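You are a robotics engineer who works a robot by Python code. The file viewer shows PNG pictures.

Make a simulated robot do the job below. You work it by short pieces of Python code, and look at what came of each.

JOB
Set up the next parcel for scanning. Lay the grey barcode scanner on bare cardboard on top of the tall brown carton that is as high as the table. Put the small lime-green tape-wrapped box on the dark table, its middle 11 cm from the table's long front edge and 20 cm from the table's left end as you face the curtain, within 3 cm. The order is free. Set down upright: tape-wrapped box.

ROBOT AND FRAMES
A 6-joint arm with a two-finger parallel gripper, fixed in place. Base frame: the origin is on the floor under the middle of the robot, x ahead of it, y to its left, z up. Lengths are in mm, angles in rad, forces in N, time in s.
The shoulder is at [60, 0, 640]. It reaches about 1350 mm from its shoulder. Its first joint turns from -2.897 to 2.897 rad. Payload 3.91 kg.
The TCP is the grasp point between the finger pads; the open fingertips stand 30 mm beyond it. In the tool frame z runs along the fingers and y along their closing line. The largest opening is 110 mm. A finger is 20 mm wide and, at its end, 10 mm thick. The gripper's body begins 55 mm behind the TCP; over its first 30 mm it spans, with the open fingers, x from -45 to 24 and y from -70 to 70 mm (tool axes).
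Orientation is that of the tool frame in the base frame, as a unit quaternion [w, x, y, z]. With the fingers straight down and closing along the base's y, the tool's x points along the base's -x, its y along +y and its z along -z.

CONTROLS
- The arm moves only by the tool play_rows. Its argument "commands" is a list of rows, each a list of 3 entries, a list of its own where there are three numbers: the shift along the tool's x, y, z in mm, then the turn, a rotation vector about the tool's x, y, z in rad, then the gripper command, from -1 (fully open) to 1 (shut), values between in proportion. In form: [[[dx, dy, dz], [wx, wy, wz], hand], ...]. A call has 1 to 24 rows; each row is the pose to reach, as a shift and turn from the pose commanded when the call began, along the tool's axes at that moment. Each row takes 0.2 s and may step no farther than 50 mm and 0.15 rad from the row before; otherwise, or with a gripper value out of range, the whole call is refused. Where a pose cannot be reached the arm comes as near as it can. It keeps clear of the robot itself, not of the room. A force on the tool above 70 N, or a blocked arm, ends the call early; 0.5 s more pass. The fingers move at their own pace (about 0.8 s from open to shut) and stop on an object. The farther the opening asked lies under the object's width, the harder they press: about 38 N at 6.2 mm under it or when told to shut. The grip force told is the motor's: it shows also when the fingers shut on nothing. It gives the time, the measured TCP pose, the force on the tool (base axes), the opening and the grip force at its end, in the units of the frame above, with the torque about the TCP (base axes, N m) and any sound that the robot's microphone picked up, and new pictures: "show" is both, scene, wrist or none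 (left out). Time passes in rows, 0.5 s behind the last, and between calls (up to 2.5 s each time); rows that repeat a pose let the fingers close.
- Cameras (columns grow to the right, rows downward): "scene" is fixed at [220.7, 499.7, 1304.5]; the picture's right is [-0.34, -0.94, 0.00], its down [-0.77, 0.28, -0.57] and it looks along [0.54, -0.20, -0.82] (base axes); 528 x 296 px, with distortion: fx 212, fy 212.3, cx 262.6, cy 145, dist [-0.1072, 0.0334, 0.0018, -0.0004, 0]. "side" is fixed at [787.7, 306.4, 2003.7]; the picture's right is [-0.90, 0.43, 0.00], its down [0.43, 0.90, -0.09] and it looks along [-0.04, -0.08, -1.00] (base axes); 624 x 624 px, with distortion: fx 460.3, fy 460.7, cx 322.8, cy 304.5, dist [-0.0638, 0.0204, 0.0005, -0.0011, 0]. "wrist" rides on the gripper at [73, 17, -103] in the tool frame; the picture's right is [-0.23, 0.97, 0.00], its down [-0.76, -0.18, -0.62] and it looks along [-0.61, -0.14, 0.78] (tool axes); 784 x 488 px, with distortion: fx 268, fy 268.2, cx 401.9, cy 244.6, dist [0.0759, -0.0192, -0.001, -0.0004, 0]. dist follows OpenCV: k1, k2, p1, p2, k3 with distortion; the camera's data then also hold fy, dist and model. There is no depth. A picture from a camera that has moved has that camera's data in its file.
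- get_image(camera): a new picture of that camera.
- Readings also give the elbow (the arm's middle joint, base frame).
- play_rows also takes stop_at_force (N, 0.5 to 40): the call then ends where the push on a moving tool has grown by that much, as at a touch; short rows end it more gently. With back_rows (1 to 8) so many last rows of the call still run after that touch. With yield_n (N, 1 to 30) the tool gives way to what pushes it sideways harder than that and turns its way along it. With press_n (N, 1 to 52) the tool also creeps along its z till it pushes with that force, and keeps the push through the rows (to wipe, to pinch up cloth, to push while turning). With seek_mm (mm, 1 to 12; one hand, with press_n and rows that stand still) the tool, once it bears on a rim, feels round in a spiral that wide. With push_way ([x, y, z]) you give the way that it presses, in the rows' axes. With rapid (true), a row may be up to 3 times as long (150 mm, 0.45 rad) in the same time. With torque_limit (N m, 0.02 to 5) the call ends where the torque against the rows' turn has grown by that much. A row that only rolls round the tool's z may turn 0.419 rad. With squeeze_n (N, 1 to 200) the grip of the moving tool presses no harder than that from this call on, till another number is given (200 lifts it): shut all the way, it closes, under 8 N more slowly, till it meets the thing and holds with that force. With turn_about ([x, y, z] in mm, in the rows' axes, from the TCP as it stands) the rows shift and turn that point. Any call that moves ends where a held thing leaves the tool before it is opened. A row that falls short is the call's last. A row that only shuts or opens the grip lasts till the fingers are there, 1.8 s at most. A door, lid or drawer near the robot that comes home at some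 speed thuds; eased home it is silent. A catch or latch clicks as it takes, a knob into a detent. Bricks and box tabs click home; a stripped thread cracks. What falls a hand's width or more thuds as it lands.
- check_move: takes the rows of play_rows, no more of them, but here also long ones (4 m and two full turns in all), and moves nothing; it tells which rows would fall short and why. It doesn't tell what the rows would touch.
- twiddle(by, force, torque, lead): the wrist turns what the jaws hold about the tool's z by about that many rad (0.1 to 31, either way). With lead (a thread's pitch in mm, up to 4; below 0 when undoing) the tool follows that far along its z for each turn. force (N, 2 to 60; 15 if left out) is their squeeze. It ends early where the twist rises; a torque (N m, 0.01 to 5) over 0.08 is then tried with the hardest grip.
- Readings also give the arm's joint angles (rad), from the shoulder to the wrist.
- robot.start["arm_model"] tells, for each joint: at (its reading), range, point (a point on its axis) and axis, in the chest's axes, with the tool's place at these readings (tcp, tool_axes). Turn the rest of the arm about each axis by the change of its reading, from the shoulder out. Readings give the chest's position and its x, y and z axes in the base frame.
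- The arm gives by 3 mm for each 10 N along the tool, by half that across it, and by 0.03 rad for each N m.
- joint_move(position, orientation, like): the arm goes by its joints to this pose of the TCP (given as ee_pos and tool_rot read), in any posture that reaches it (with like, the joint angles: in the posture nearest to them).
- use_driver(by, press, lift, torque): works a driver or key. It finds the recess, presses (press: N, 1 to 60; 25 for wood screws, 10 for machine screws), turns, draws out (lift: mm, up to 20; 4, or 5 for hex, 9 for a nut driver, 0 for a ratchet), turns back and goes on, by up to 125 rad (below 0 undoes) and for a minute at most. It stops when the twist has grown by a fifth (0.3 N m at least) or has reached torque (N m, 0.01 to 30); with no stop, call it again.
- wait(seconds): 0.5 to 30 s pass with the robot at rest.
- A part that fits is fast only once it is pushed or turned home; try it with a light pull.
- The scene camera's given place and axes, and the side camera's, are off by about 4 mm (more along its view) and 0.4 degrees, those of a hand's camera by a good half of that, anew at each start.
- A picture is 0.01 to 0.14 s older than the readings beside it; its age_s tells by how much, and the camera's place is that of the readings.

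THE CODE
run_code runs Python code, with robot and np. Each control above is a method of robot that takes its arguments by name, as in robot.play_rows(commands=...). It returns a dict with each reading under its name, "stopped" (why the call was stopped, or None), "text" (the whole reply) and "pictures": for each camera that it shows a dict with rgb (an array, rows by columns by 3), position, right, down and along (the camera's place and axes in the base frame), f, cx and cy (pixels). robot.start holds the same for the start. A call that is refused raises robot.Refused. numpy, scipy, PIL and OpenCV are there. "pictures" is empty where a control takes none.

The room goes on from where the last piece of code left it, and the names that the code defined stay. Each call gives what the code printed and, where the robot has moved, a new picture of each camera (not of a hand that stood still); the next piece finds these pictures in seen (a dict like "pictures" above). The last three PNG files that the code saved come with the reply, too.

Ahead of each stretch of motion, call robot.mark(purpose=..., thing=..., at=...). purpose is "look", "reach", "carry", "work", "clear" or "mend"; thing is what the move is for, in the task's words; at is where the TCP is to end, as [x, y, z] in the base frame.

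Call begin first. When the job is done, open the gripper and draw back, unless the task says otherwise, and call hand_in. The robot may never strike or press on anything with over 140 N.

Request:
begin()

```text
The code runs in /workdir/runs/start0.
time_s: 0.0
ee_pos: [566.6, 445.2, 1041.9]
tool_rot: [0.0, 0.0, 1.0, 0.001]
contact_force: [0.5, 0.4, 0.5]
ft_torque: [0.0, 0.0, 0.03]
grip_width: 109.8
gripper_force: 0.1
joint angles: [-0.723, 0.127, 0.0, 1.478, -0.002, 1.532, 0.723]
elbow: [148.2, 79.0, 1222.8]
chest position: [61.2, 1.9, 638.5]
chest axes: [[1.0, 0.0, -0.003], [0.0, 1.0, -0.0018], [0.003, 0.0018, 1.0]]
at 0 s; pictures: scene, wrist, side
```

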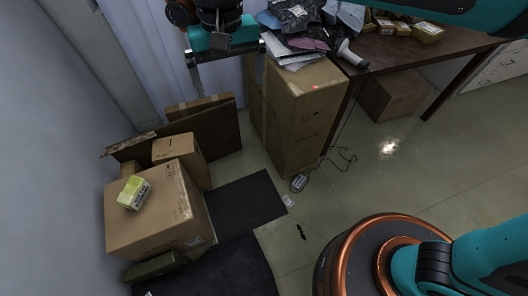

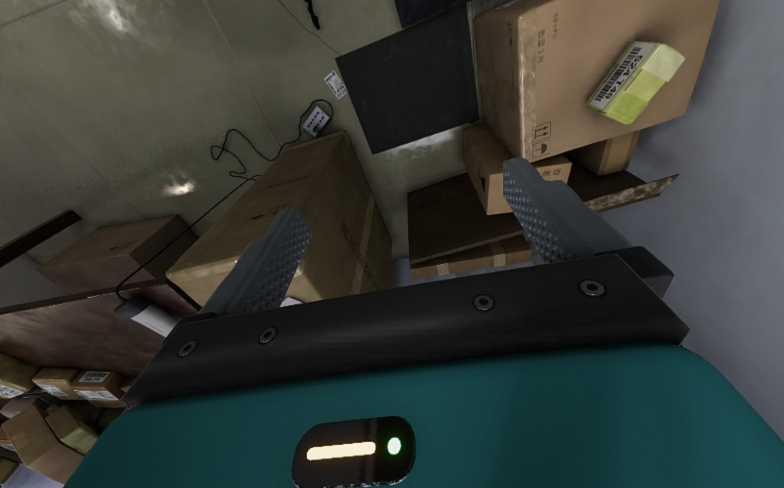

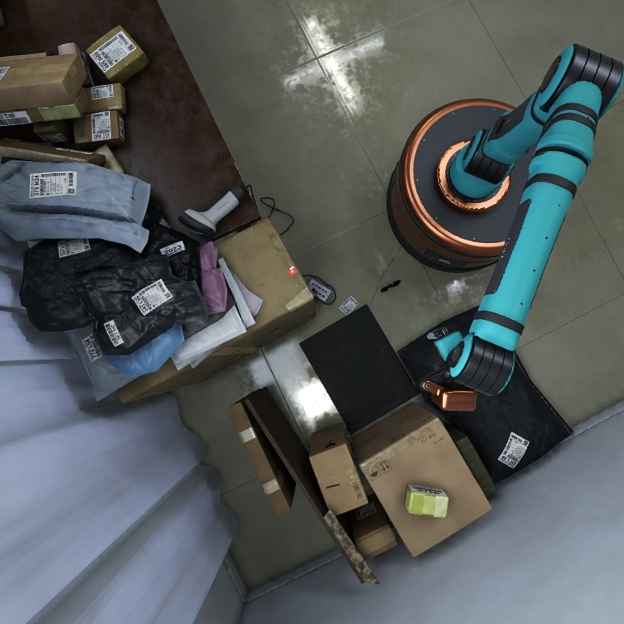

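```python
import numpy as np, cv2
from PIL import Image
print(robot.start.keys())
P=robot.start['pictures']
for k,v in P.items():
    print(k,{a:(b if a!='rgb' else b.shape) for a,b in v.items()})
print(robot.start['arm_model'])
def crop(img,x0,y0,x1,y1,s,name,grid=None):
    c=img[y0:y1,x0:x1]
    c=cv2.resize(c,None,fx=s,fy=s,interpolation=cv2.INTER_CUBIC)
    if grid:
        c=c.copy()
        for x in range((x0//grid+1)*grid,x1,grid):
            X=int((x-x0+.5)*s); cv2.line(c,(X,0),(X,8),(255,255,0),1); cv2.putText(c,str(x),(X-10,20),0,0.4,(255,255,0),1)
        for y in range((y0//grid+1)*grid,y1,grid):
            Y=int((y-y0+.5)*s); cv2.line(c,(0,Y),(8,Y),(255,255,0),1); cv2.putText(c,str(y),(10,Y+4),0,0.4,(255,255,0),1)
    Image.fromarray(c).save(name)
def gam(img,g=0.6):
    return (255*(img/255.)**g).astype(np.uint8)
crop(gam(P['side']['rgb']),0,0,340,420,3,'a.png',20)
crop(gam(P['scene']['rgb']),200,0,528,200,4,'b.png',20)
crop(gam(P['side']['rgb']),160,160,330,350,6,'c.png',10)
```

```text
dict_keys(['stopped', 'text', 'time_s', 'ee_pos', 'tool_rot', 'contact_force', 'ft_torque', 'grip_width', 'gripper_force', 'joint angles', 'elbow', 'chest position', 'chest axes', 'pictures', 'arm_model'])
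scene {'position': array([ 220.7,  499.7, 1304.5]), 'right': array([-0.3415, -0.9399,  0.    ]), 'down': array([-0.7711,  0.2801, -0.5717]), 'along': array([ 0.5374, -0.1952, -0.8204]), 'f': 212.0, 'cx': 262.6, 'cy': 145.0, 'fy': 212.3, 'dist': array([-0.1072,  0.0334,  0.0018, -0.0004,  0.    ]), 'model': 'radial', 'age_s': 0.113, 'rgb': (296, 528, 3)}
wrist {'position': array([ 491.9,  462.4, 1143.9]), 'right': array([0.2277, 0.9738, 0.    ]), 'down': array([ 0.7616, -0.1781,  0.623 ]), 'along': array([ 0.6067, -0.1418, -0.7822]), 'f': 268.0, 'cx': 401.9, 'cy': 244.6, 'fy': 268.2, 'dist': array([ 0.0759, -0.0192, -0.001 , -0.0004,  0.    ]), 'model': 'radial', 'age_s': 0.126, 'rgb': (488, 784, 3)}
side {'position': array([ 787.7,  306.4, 2003.7]), 'right': array([-0.9019,  0.4319,  0.    ]), 'down': array([ 0.4301,  0.8982, -0.0909]), 'along': array([-0.0393, -0.082 , -0.9959]), 'f': 460.3, 'cx': 322.8, 'cy': 304.5, 'fy': 460.7, 'dist': array([-0.0638,  0.0204,  0.0005, -0.0011,  0.    ]), 'model': 'radial', 'age_s': 0.132, 'rgb': (624, 624, 3)}
{'at': [-0.72222, 0.12723, 0.0, 1.47864, -0.00105, 1.53275, 0.72222], 'range': [[-2.86234, 2.86234], [-1.46608, 2.05949], [0.0, 0.0], [0.03491, 2.56563], [-2.86234, 2.86234], [-2.00713, 2.00713], [-3.00197, 3.00197]], 'point': [[-1.5, -0.9, -149.3], [-1.9, -1.1, 0.7], [14.5, 13.4, 177.2], [87.2, 77.8, 583.3], [219.6, 194.5, 623.9], [498.6, 440.4, 612.1], [499.0, 440.6, 542.1]], 'axis': [[0.003, 0.0018, -1.0], [-0.6611, 0.7503, -0.0006], [0.0, 0.0, 0.0], [-0.6611, 0.7503, -0.0006], [0.7499, 0.6608, -0.0317], [-0.6611, 0.7503, -0.0016], [0.0058, 0.003, -1.0]], 'slides': [False, False, False, False, False, False, False], 'tcp': [499.8, 441.0, 407.1], 'tool_axes': [[-1.0, -0.0001, -0.0058], [-0.0001, 1.0, 0.003], [0.0058, 0.003, -1.0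]]}
at 0 s; pictures: a.png, b.png, c.png
```

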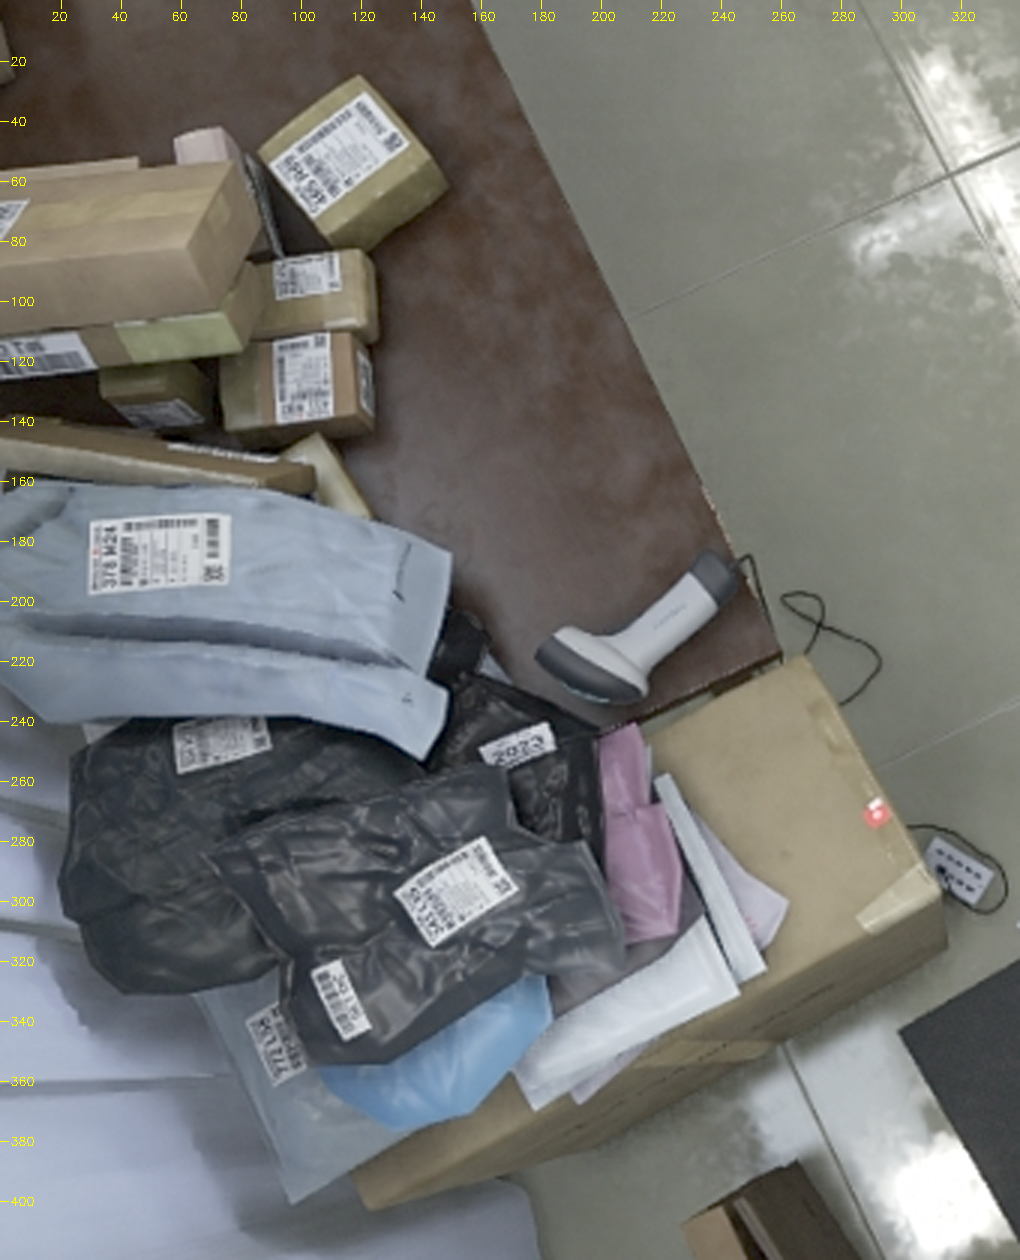

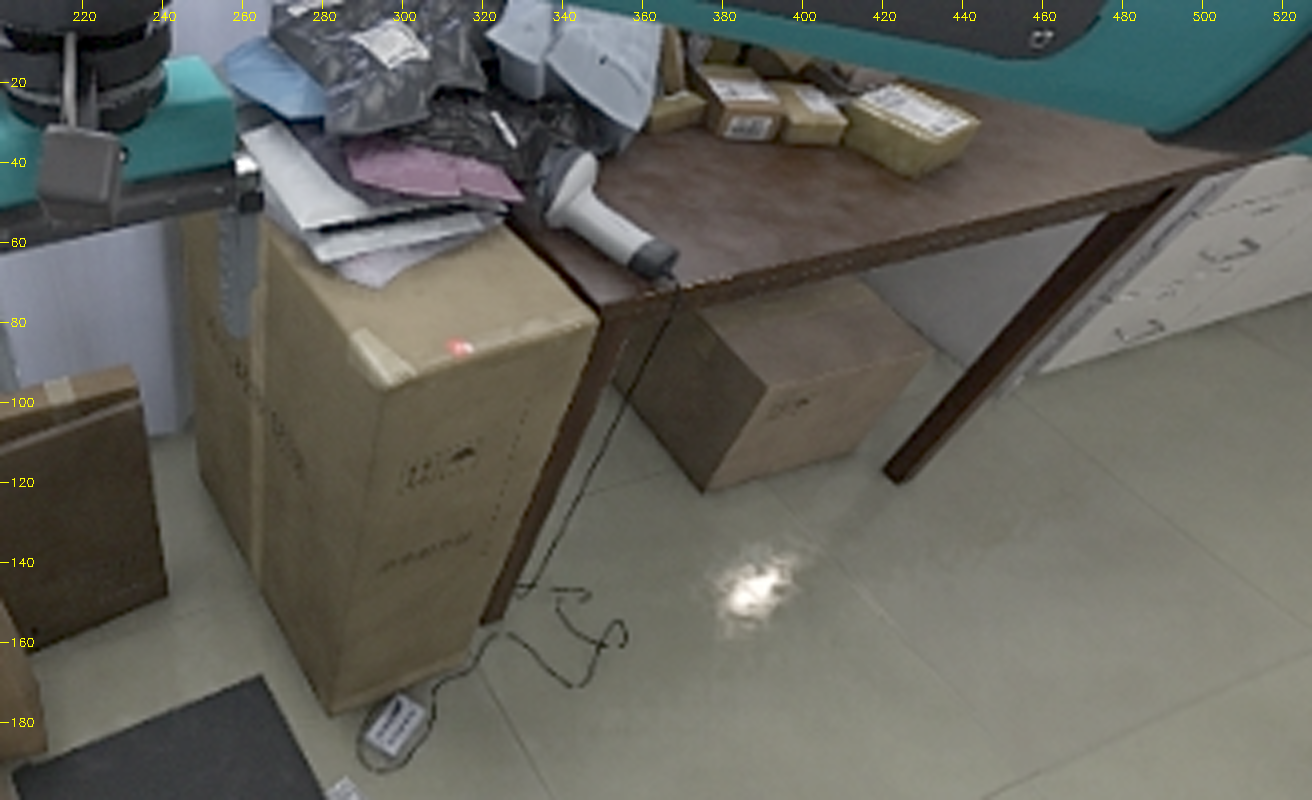

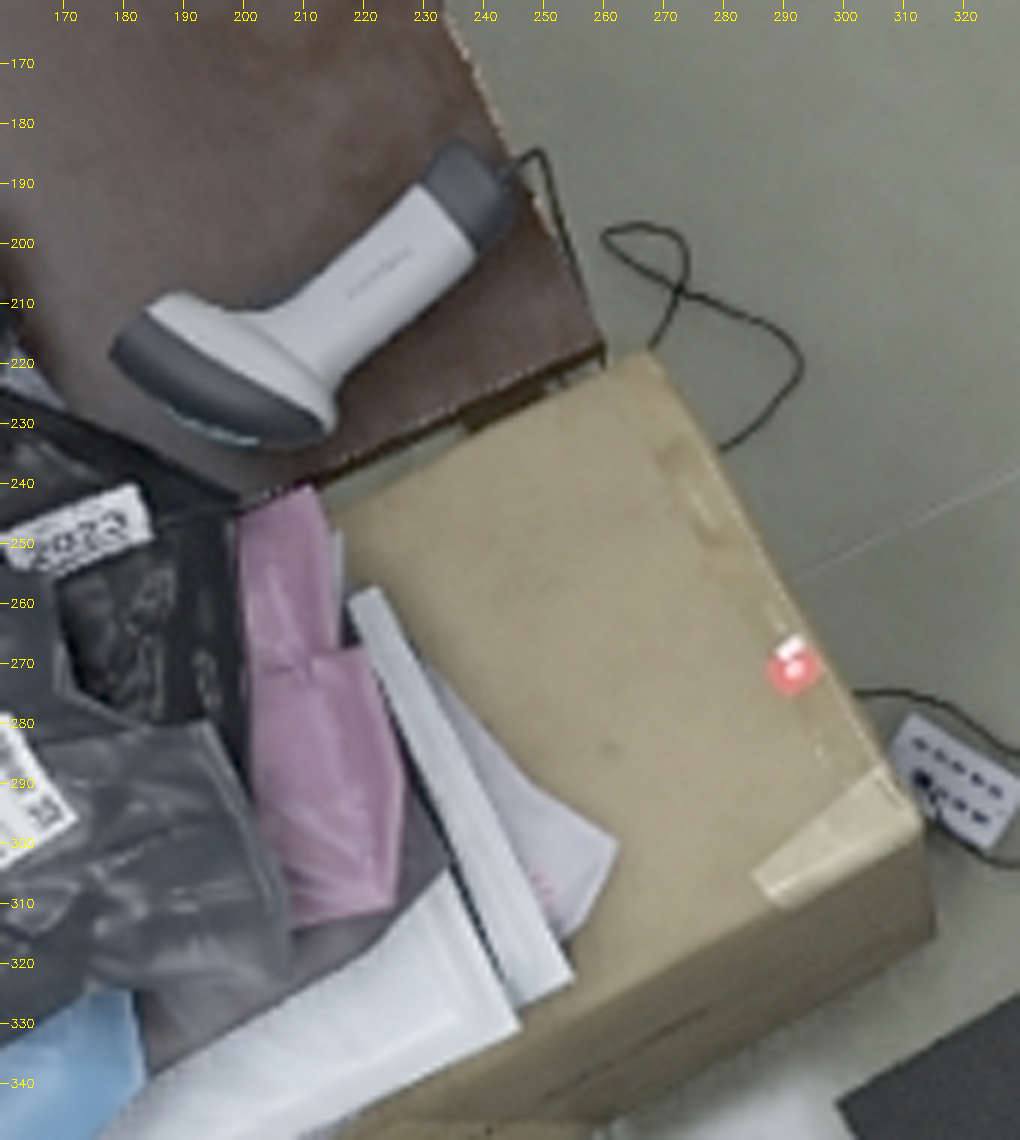

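```python
def Kd(c):
    return np.array([[c['f'],0,c['cx']],[0,c['fy'],c['cy']],[0,0,1.]]),np.array(c['dist'],float)
def Rc(c):
    R=np.array([c['right'],c['down'],c['along']],float).T
    u,s,vt=np.linalg.svd(R); return u@vt
def ray(c,uv):
    K,d=Kd(c)
    p=cv2.undistortPointsIter(np.array([[uv]],float),K,d,None,None,(3,100,1e-9))[0,0]
    r=Rc(c)@np.array([p[0],p[1],1.]); return np.array(c['position'],float),r/np.linalg.norm(r)
def onz(c,uv,z):
    o,r=ray(c,uv); return o+r*(z-o[2])/r[2]
def proj(c,X):
    K,d=Kd(c); X=np.atleast_2d(np.array(X,float))
    Xc=(X-c['position'])@Rc(c)
    return cv2.projectPoints(Xc,np.zeros(3),np.zeros(3),K,d)[0][:,0]
def tri(*obs):
    A=np.zeros((3,3));b=np.zeros(3)
    for c,uv in obs:
        o,r=ray(c,uv); M=np.eye(3)-np.outer(r,r); A+=M;b+=M@o
    X=np.linalg.solve(A,b)
    return X.round(1),[ (proj(c,X)[0]-uv).round(1) for c,uv in obs]
S,C,W=P['side'],P['scene'],P['wrist']
crop(gam(S['rgb'],.8),390,470,465,535,12,'a.png',5)
crop(gam(C['rgb'],.8),100,160,170,225,12,'b.png',5)
crop(gam(W['rgb'],.8),575,25,700,140,8,'c.png',10)
```

```text
at 0 s; pictures: a.png, b.png, c.png
```

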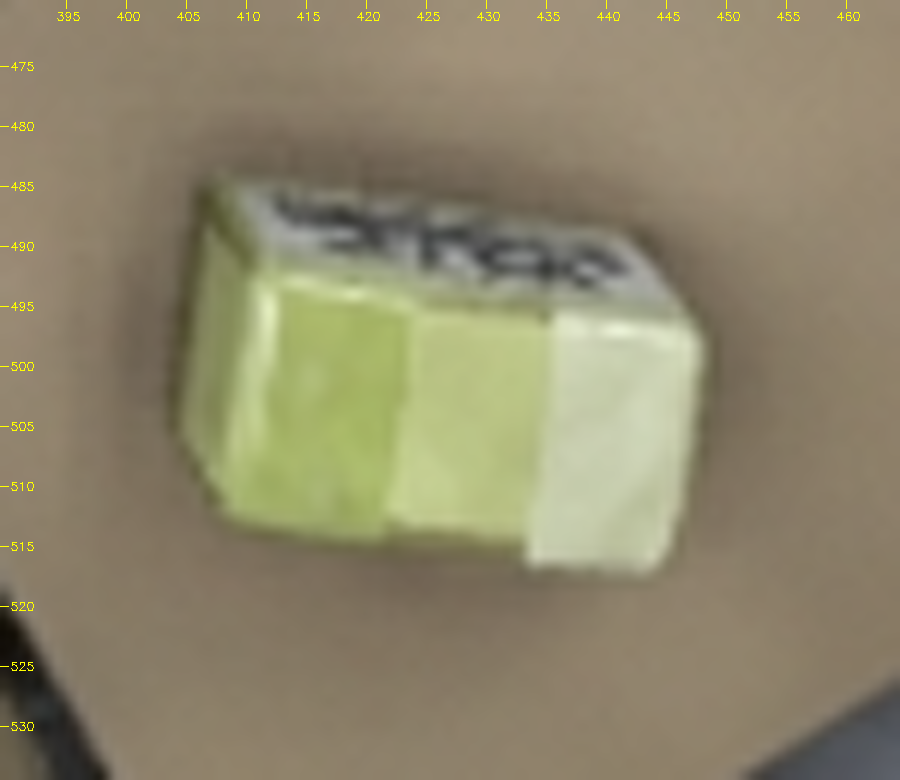

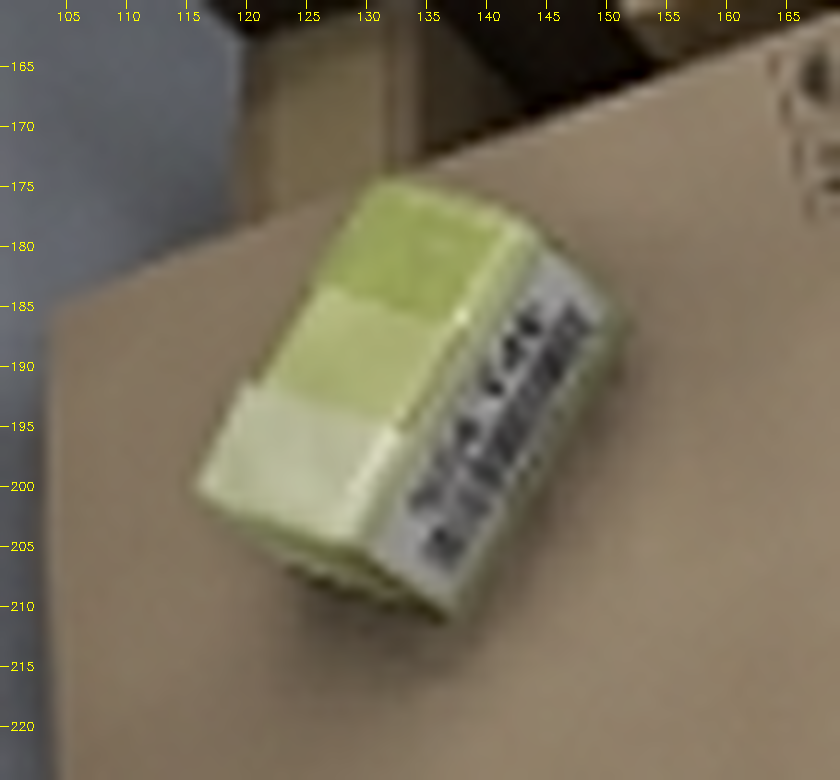

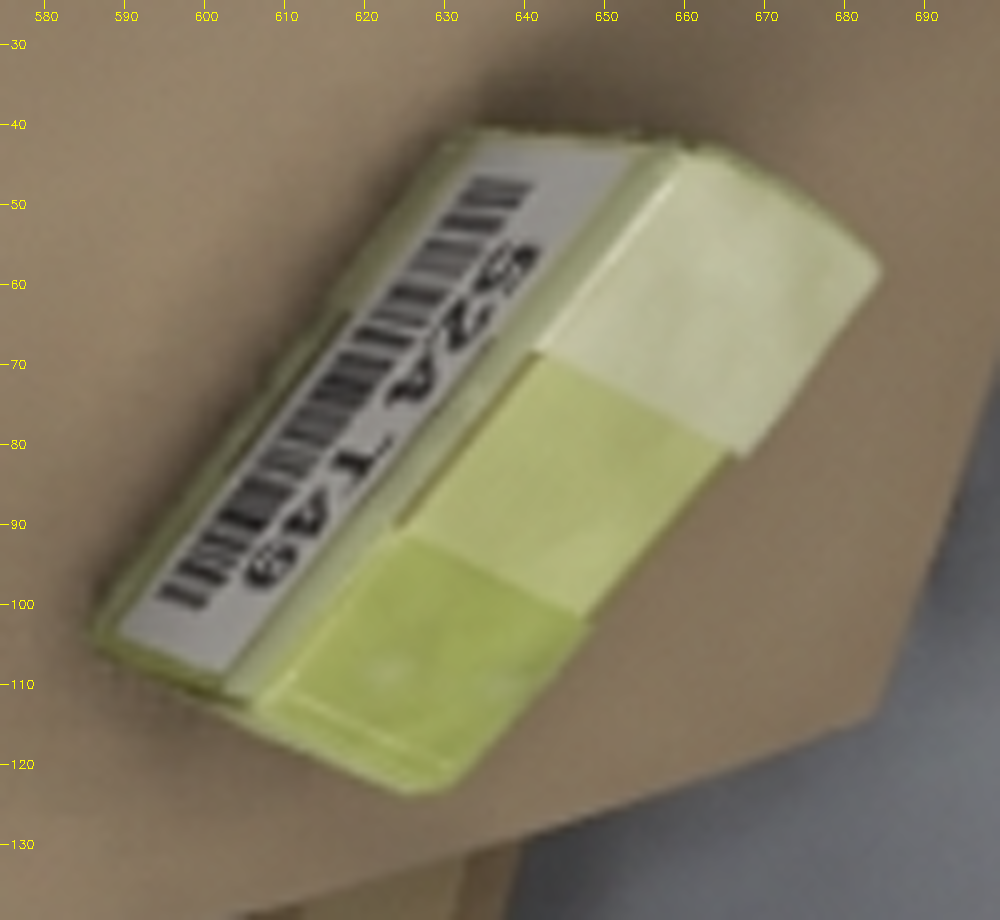

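```python
pts={'A':((410.5,492),(143.5,178.5),(605,113)),'B':((448,496.5),(128.5,206),(660,41.5)),'C':((444.5,517.5),(115.5,200.5),(685,58)),'D':((407.5,513),(130.5,173.5),(628.5,125)),
"A'":((406.5,484),(152,186),(585,104)),"B'":((442,488.5),(137,211.5),(632,40)),
't1':((435.5,495.5),(132.8,195.3),(642,68.5)),'t2':((433.3,516.5),(119.7,191.2),(667.5,81.7)),'t3':((424,494.5),(138,186.2),(624,91)),'t4':((421.5,514),(126,183),(648,102))}
for k,(s,c,w) in pts.items():
    print(k,tri((S,s),(C,c),(W,w)))
crop(gam(W['rgb'],.6),0,180,330,420,4,'a.png',10)
crop(gam(C['rgb'],.7),270,20,390,110,10,'b.png',5)
crop(gam(W['rgb'],.7),440,0,784,260,3,'c.png',20)
```

```text
A (array([734.6, 835.3, 529.2]), [array([ 0.2, -0.5]), array([0.3, 0.8]), array([0.7, 2.4])])
B (array([634.1, 900.3, 527.3]), [array([ 0.1, -0.8]), array([0.1, 0.8]), array([0.8, 2.8])])
C (array([672.9, 951.9, 528.2]), [array([-0.1, -1.1]), array([-0.1,  1.2]), array([1. , 3.4])])
D (array([771.6, 886. , 534.4]), [array([-0. , -0.9]), array([0.4, 1.3]), array([1.8, 3.1])])
A' (array([732.1, 831.9, 456.5]), [array([ 0.3, -0.7]), array([0.1, 0.8]), array([0.4, 2.5])])
B' (array([633.4, 897. , 459.7]), [array([ 0.4, -0.3]), array([0.9, 0.7]), array([1.7, 2.5])])
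t1 (array([668.6, 877.4, 535.7]), [array([ 0.3, -0.6]), array([0.4, 0.9]), array([0.8, 3.1])])
t2 (array([703.9, 930.8, 535.4]), [array([-0.1, -1. ]), array([0.1, 1.1]), array([1.4, 3. ])])
t3 (array([700. , 856.1, 537.8]), [array([ 0. , -1.1]), array([0. , 1.1]), array([1.1, 3.3])])
t4 (array([733.4, 907.2, 534.8]), [array([-0.1, -1.2]), array([-0.2,  1.2]), array([0.7, 3.2])])
at 0 s; pictures: a.png, b.png, c.png
```

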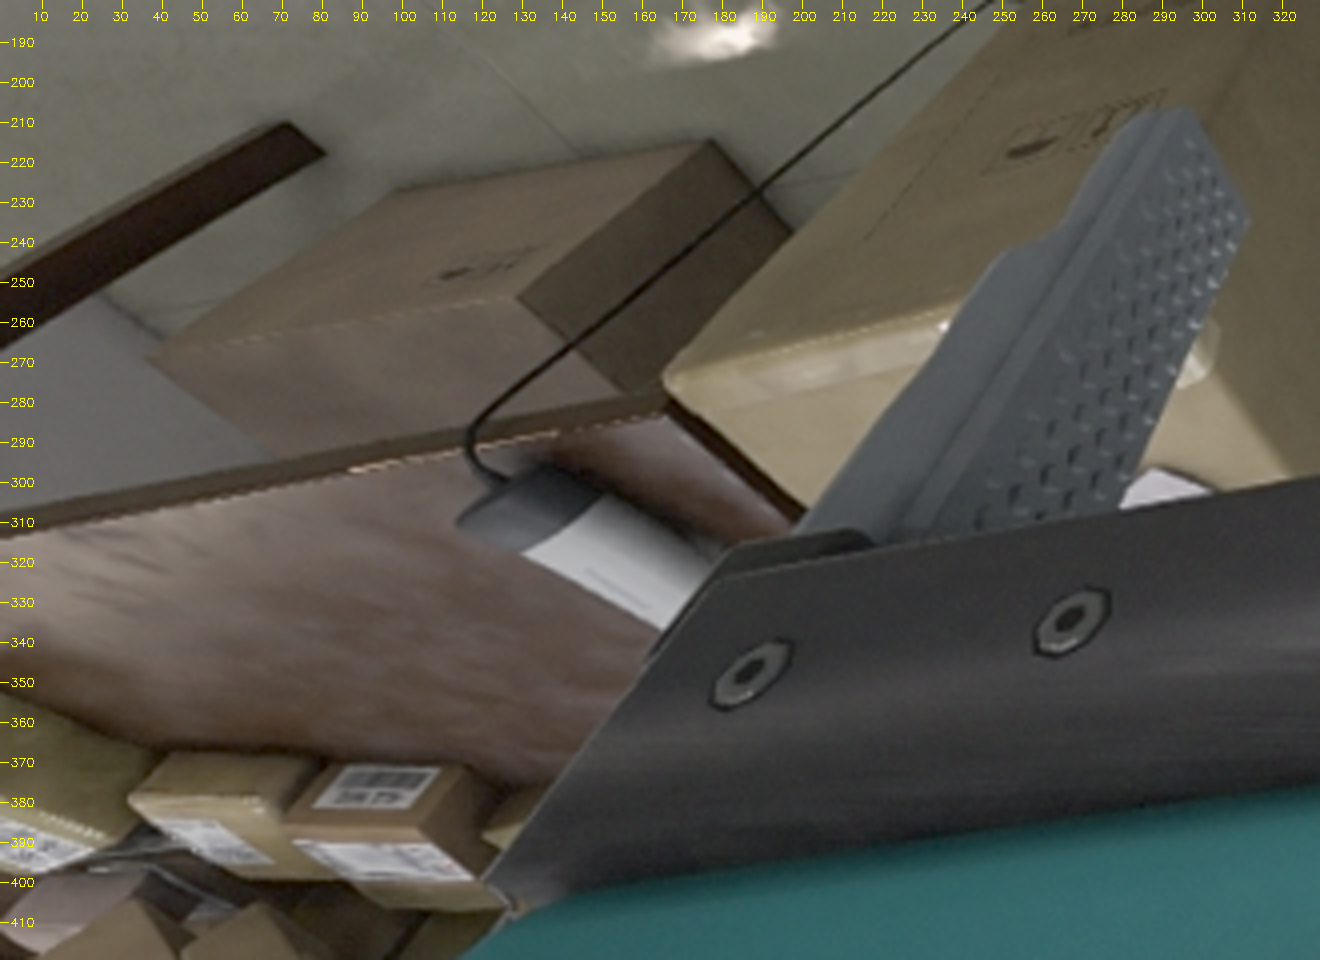

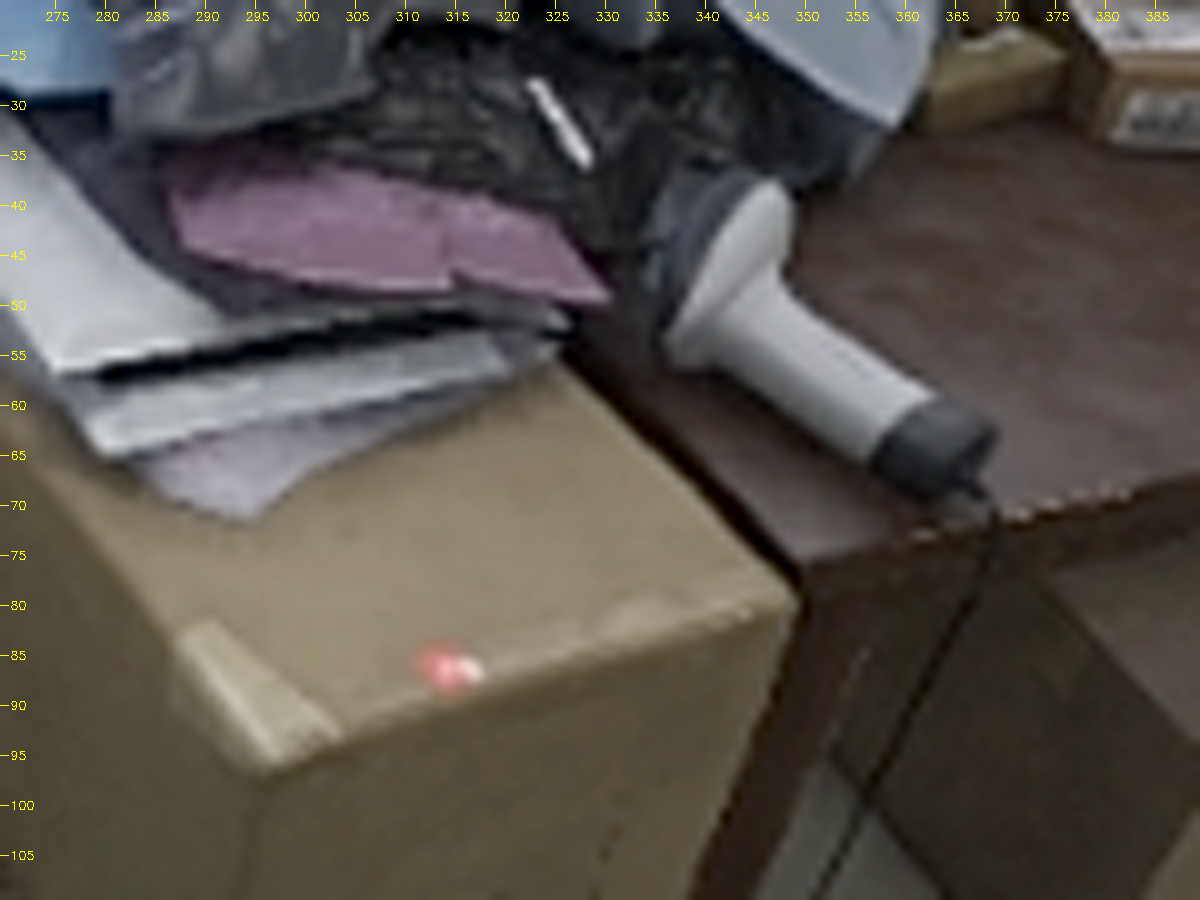

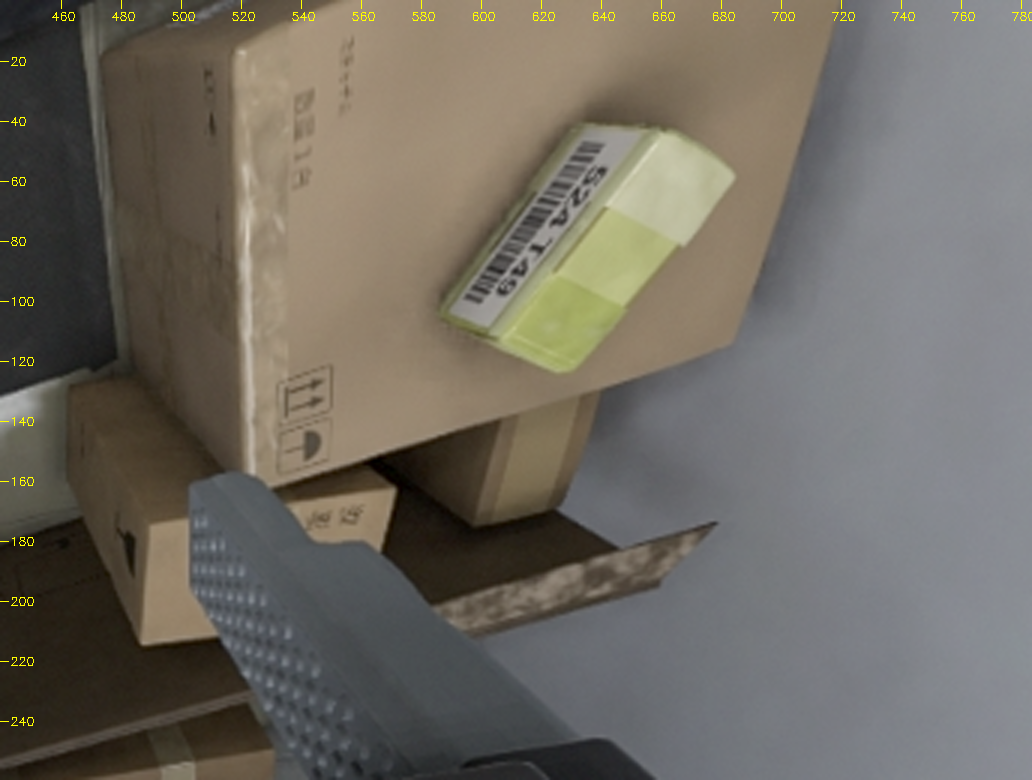

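```python
crop(gam(S['rgb'],.6),280,260,450,450,6,'a.png',10)
crop(gam(C['rgb'],.6),140,120,340,270,6,'b.png',10)
crop(gam(W['rgb'],.6),280,0,540,200,5,'c.png',10)
```

```text
at 0 s; pictures: a.png, b.png, c.png
```

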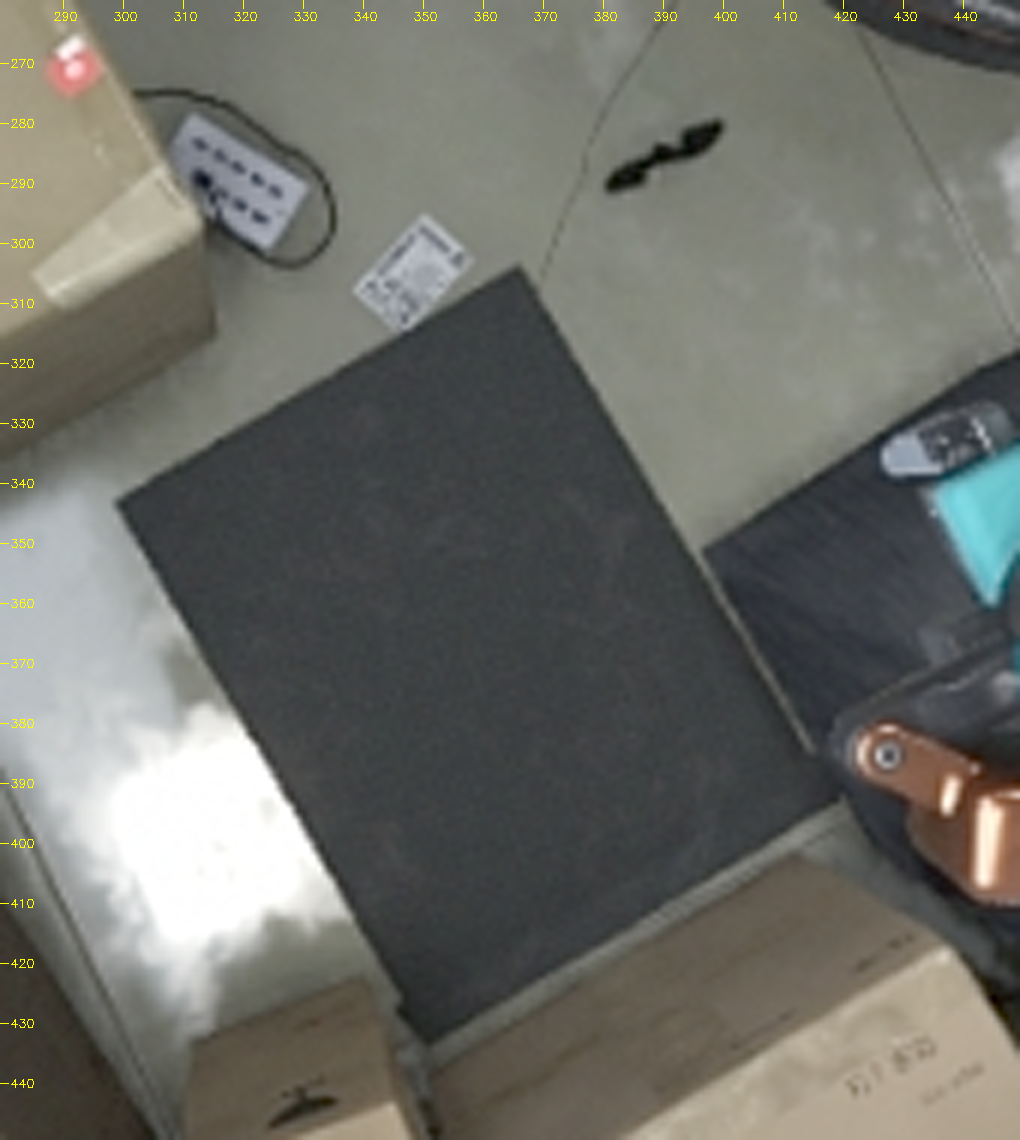

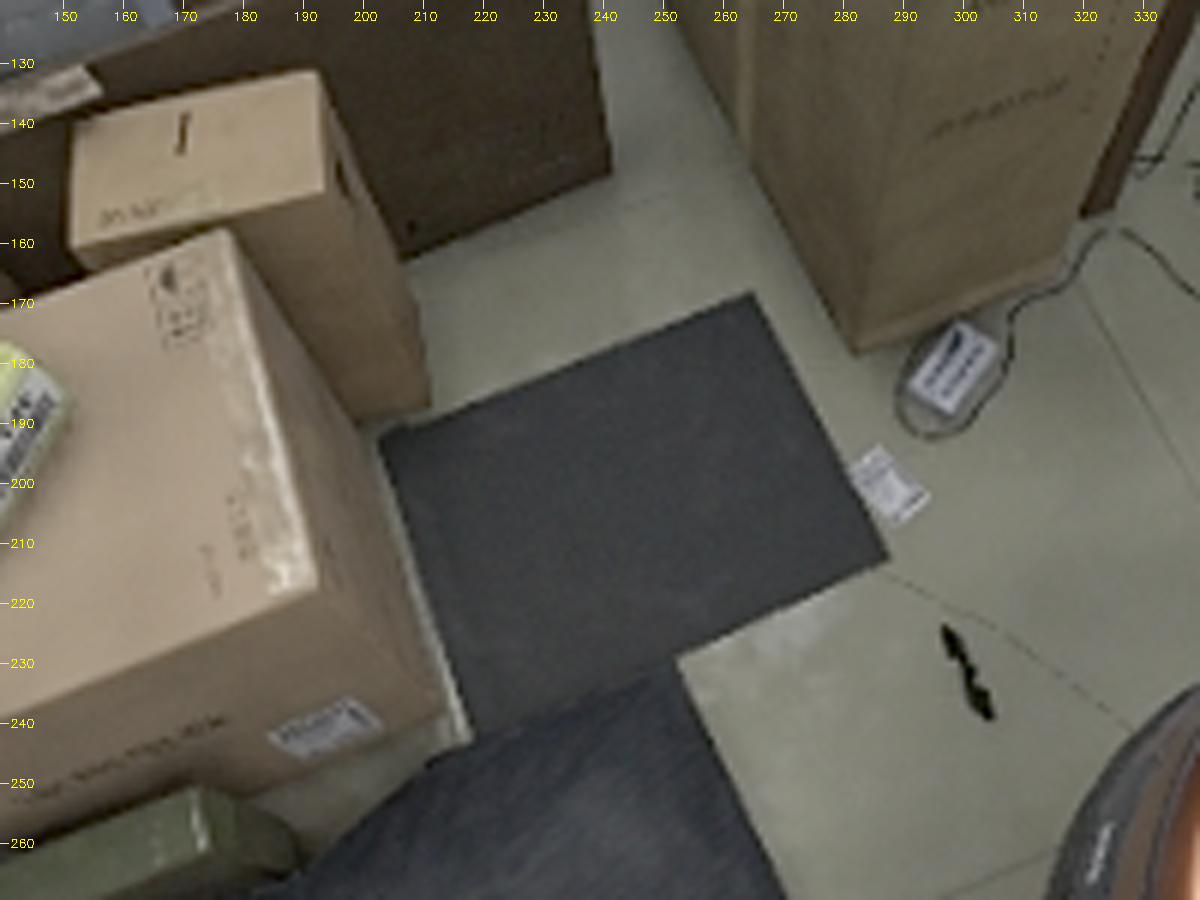

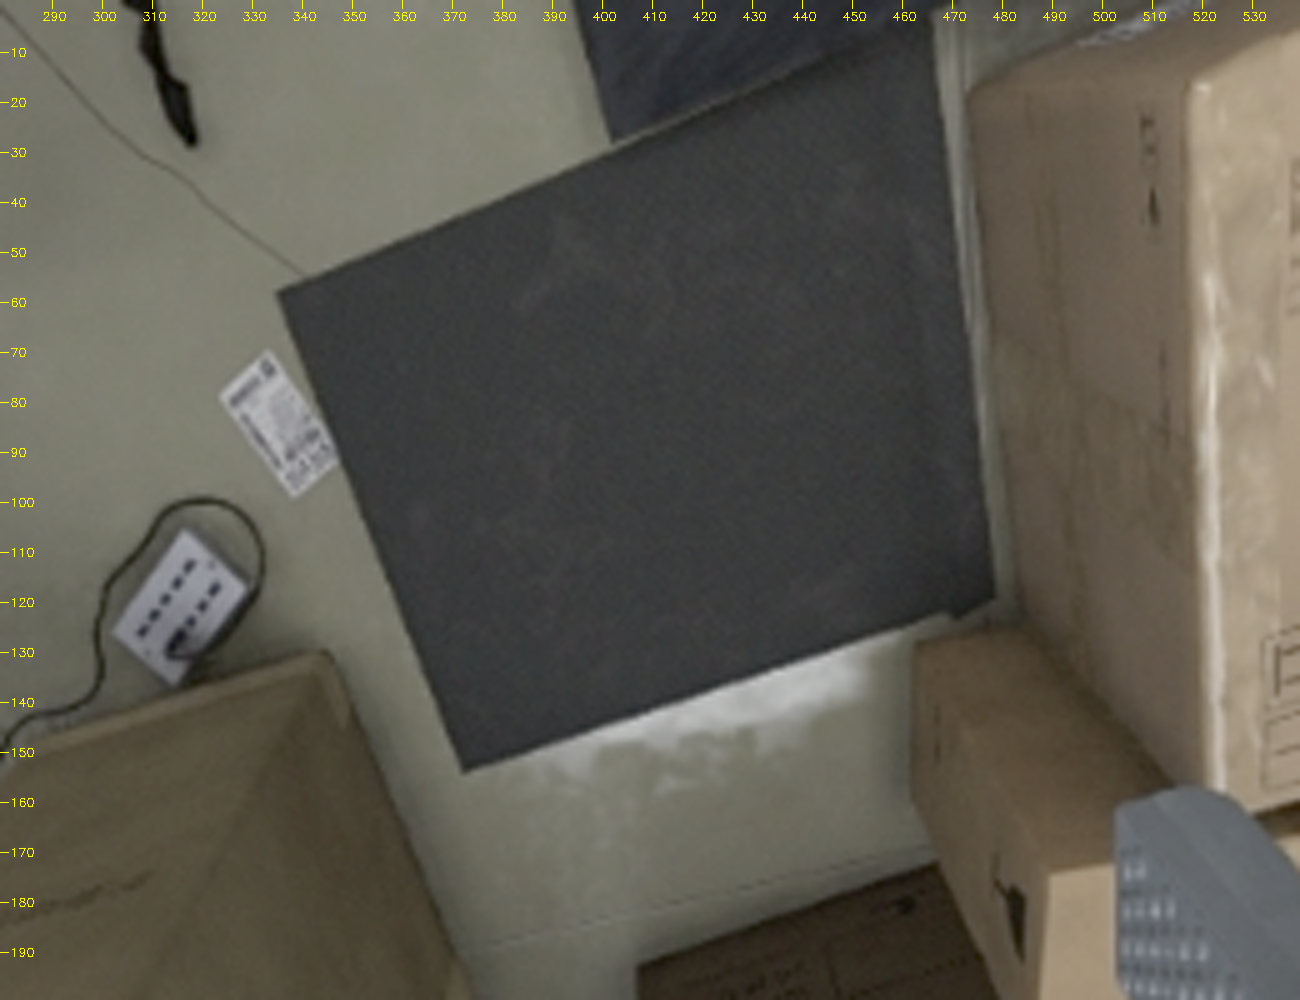

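```python
from scipy.optimize import least_squares
from scipy.spatial.transform import Rotation as Rot
obs={k:dict(S=v[0],C=v[1],W=v[2]) for k,v in pts.items()}
obs.update({
'mat1':dict(S=(298.7,343.2),C=(264.8,168),W=(372.2,154.2)),
'mat2':dict(S=(366,303.6),C=(287.9,212.6),W=(334.8,57.8)),
'mat3':dict(S=(350.7,433.8),C=(202.6,192.7),W=(478.5,119)),
'lab1':dict(S=(350.2,295),C=(294.7,201.8),W=(323.3,78.6)),
'lab2':dict(S=(338,308),C=(285.7,193.5),W=(338.4,99.2)),
'lab3':dict(S=(358.3,302.7),C=(289,207),W=(333.2,69.5)),
'rug':dict(S=(396.3,351.2),C=(252.2,229),W=(402,28.3)),
'tabc':dict(S=(260,217.2),C=(349.5,75.8),W=(166,283)),
'cart1':dict(S=(267.5,217.5),C=(349.5,79.5),W=(165.5,275)),
'cart2':dict(S=(313.5,297),C=(296.5,96.5)),
'red':dict(S=(291.7,271),C=(313.5,86.3)),
'lil':dict(S=(262.3,300),C=(294.7,71.8),W=(287.5,296.5)),
'wh':dict(S=(255,322.5),C=(280.5,65.2)),
'wh2':dict(S=(246.2,330.5),C=(275.5,57)),
'pink':dict(S=(211.5,240.5),C=(330.7,49.5)),
'lowc':dict(S=(437.5,417.3),C=(192.5,217),W=(518.5,15.5)),
})
cams0={'S':S,'C':C,'W':W}
def adj(c,p):
    R=Rot.from_rotvec(p[3:]).as_matrix()@Rc(c)
    d=dict(c); d['position']=np.array(c['position'],float)+p[:3]; d['right'],d['down'],d['along']=R.T; return d
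zfix={'lab1':(1,1.5),'lab2':(1,1.5),'lab3':(1,1.5)}
def BA(obs,cams0,sig,zfix):
    names=list(obs); cn=list(cams0)
    X0=np.array([tri(*[(cams0[c],uv) for c,uv in obs[n].items()])[0] for n in names])
    def f(x):
        cs={c:adj(cams0[c],x[6*i:6*i+6]) for i,c in enumerate(cn)}
        X=x[6*len(cn):].reshape(-1,3); r=[]
        for i,c in enumerate(cn):
            r+=list(x[6*i:6*i+3]/sig[c][0])+list(x[6*i+3:6*i+6]/sig[c][1])
        for n,Xp in zip(names,X):
            for c,uv in obs[n].items(): r+=list((proj(cs[c],Xp)[0]-uv)/0.5)
            if n in zfix: r.append((Xp[2]-zfix[n][0])/zfix[n][1])
        return np.array(r)
    x0=np.r_[np.zeros(6*len(cn)),X0.ravel()]
    sc=np.r_[np.tile([1,1,1,.002,.002,.002],len(cn)),np.ones(X0.size)]
    s=least_squares(f,x0,x_scale=sc,loss='soft_l1',f_scale=2)
    x=s.x
    cs={c:adj(cams0[c],x[6*i:6*i+6]) for i,c in enumerate(cn)}
    for i,c in enumerate(cn): print(c,x[6*i:6*i+3].round(1),np.degrees(x[6*i+3:6*i+6]).round(2))
    return cs,{c:x[6*i:6*i+6] for i,c in enumerate(cn)}
cs,dp=BA(obs,cams0,{'S':(4,.006),'C':(4,.006),'W':(2.5,.005)},zfix)
for n in obs: print(n,*tri(*[(cs[c],uv) for c,uv in obs[n].items()]))
```

```text
S [-0.1 -0.9  0.8] [-0.05  0.07 -0.11]
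C [-0.7  0.3 -2.9] [0.   0.37 0.19]
W [0.3 0.3 0.5] [ 0.   -0.17 -0.02]
A [735.  839.  519.7] [array([0.1, 0.3]), array([ 0.2, -0.2]), array([-0.1, -0.4])]
B [633.7 905.  517. ] [array([0. , 0.1]), array([-0.1, -0.1]), array([-0.3, -0.3])]
C [672.7 956.9 518.4] [array([-0.1, -0.3]), array([-0.3,  0.1]), array([-0.2,  0.3])]
D [772.2 890.  525.1] [array([-0.1, -0.1]), array([0.3, 0.2]), array([0.8, 0.3])]
A' [732.6 835.9 445.5] [array([0.1, 0.2]), array([-0. , -0.1]), array([-0.3, -0.2])]
B' [633.1 902.1 447.8] [array([0.2, 0.6]), array([ 0.7, -0.2]), array([ 0.7, -0.5])]
t1 [668.5 881.8 525.9] [array([0.3, 0.3]), array([ 0.2, -0.1]), array([-0.3,  0.1])]
t2 [704.  935.4 525.9] [array([-0.1, -0.1]), array([-0. ,  0.1]), array([0.3, 0. ])]
t3 [700.1 860.1 528. ] [array([-0.1, -0.2]), array([-0.1,  0.1]), array([0.1, 0.4])]
t4 [733.7 911.5 525.4] [array([-0.1, -0.3]), array([-0.3,  0.1]), array([-0.3,  0.3])]
mat1 [873.2 245.3   3.3] [array([-0., -0.]), array([ 0.1, -0.1]), array([ 0.2, -0.1])]
mat2 [533.6 217.5  -1.2] [array([0., 0.]), array([ 0.1, -0. ]), array([0.1, 0. ])]
mat3 [839.3 690.6   0.9] [array([-0.1, -0.1]), array([-0.1, -0.1]), array([ 0.1, -0.3])]
lab1 [579.9 153.8   6.5] [array([ 0.1, -0. ]), array([-0.2,  0.2]), array([-0.4,  0.3])]
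lab2 [6.524e+02 1.819e+02 2.000e-01] [array([0.1, 0. ]), array([0.1, 0.1]), array([0.1, 0.3])]
lab3 [562.6 199.2   3.5] [array([ 0., -0.]), array([-0.1,  0.1]), array([-0.1,  0.1])]
rug [509.9 458.6  23.7] [array([-0.1, -0. ]), array([-0.3,  0. ]), array([-0.4, -0.1])]
tabc [787.9 -96.2 750.4] [array([ 0.1, -0.3]), array([-0.2, -0. ]), array([ 0. , -0.1])]
cart1 [770.3 -86.5 746.5] [array([-0.1,  0.1]), array([-0.1, -0. ]), array([-0.5, -0.2])]
cart2 [750.1 170.3 743. ] [array([ 0. , -0.2]), array([-0.1, -0. ])]
red [774.4  82.1 750.1] [array([-0. ,  0.6]), array([0.5, 0. ])]
lil [879.9 118.3 754.5] [array([ 0. , -0.2]), array([-0.1, -0.1]), array([ 0.2, -0.1])]
wh [922.2 166.9 769.6] [array([-0. , -0.3]), array([-0.2,  0. ])]
wh2 [949.5 179.3 794.7] [array([-0. , -0.1]), array([-0.,  0.])]
pink [933.4 -80.7 791.4] [array([-0. ,  0.2]), array([ 0.1, -0. ])]
lowc [540.3 686.5 436.6] [array([ 0. , -0.1]), array([0.1, 0.1]), array([0.3, 0.2])]
at 0 s; pictures: none, as the robot has not moved
```

```python
S2,C2,W2=cs['S'],cs['C'],cs['W']
def ortho(c,z,x0,x1,y0,y1,s,img=None,g=.7,grid=50):
    # picture: up=+x, left=+y
    img=c['rgb'] if img is None else img
    xs=x1-(np.arange(int((x1-x0)*s)))/s; ys=y1-(np.arange(int((y1-y0)*s)))/s
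    XX,YY=np.meshgrid(xs,ys,indexing='ij')
    Xc=(np.stack([XX,YY,np.full_like(XX,z)],-1)-c['position'])@Rc(c)
    a=Xc[...,0]/Xc[...,2]; b=Xc[...,1]/Xc[...,2]; r2=a*a+b*b
    k1,k2,p1,p2,k3=c['dist']; q=1+k1*r2+k2*r2**2
    u=(a*q+2*p1*a*b+p2*(r2+2*a*a))*c['f']+c['cx']; v=(b*q+p1*(r2+2*b*b)+2*p2*a*b)*c['fy']+c['cy']
    bad=(Xc[...,2]<=0)|(r2>4.5); u[bad]=-10
    o=cv2.remap(gam(img,g),u.astype(np.float32),v.astype(np.float32),cv2.INTER_CUBIC)
    if grid:
        ov=o.copy()
        for x in range(int(np.ceil(x0/grid))*grid,int(x1)+1,grid):
            Y=int(round((x1-x)*s)); cv2.line(ov,(0,Y),(o.shape[1],Y),(255,255,0),1); cv2.putText(o,str(x),(2,Y-2),0,0.45,(255,255,0),1)
        for y in range(int(np.ceil(y0/grid))*grid,int(y1)+1,grid):
            X=int(round((y1-y)*s)); cv2.line(ov,(X,0),(X,o.shape[0]),(255,255,0),1); cv2.putText(o,str(y),(X+2,12),0,0.45,(255,255,0),1)
        o=cv2.addWeighted(o,.75,ov,.25,0)
    return o
Image.fromarray(ortho(S2,750,680,1200,-800,250,1.3)).save('a.png')
Image.fromarray(ortho(C2,750,680,1200,-1300,250,0.9)).save('b.png')
Image.fromarray(ortho(S2,750,720,1060,-300,220,2.6,grid=20)).save('c.png')
```

```text
at 0 s; pictures: a.png, b.png, c.png
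```

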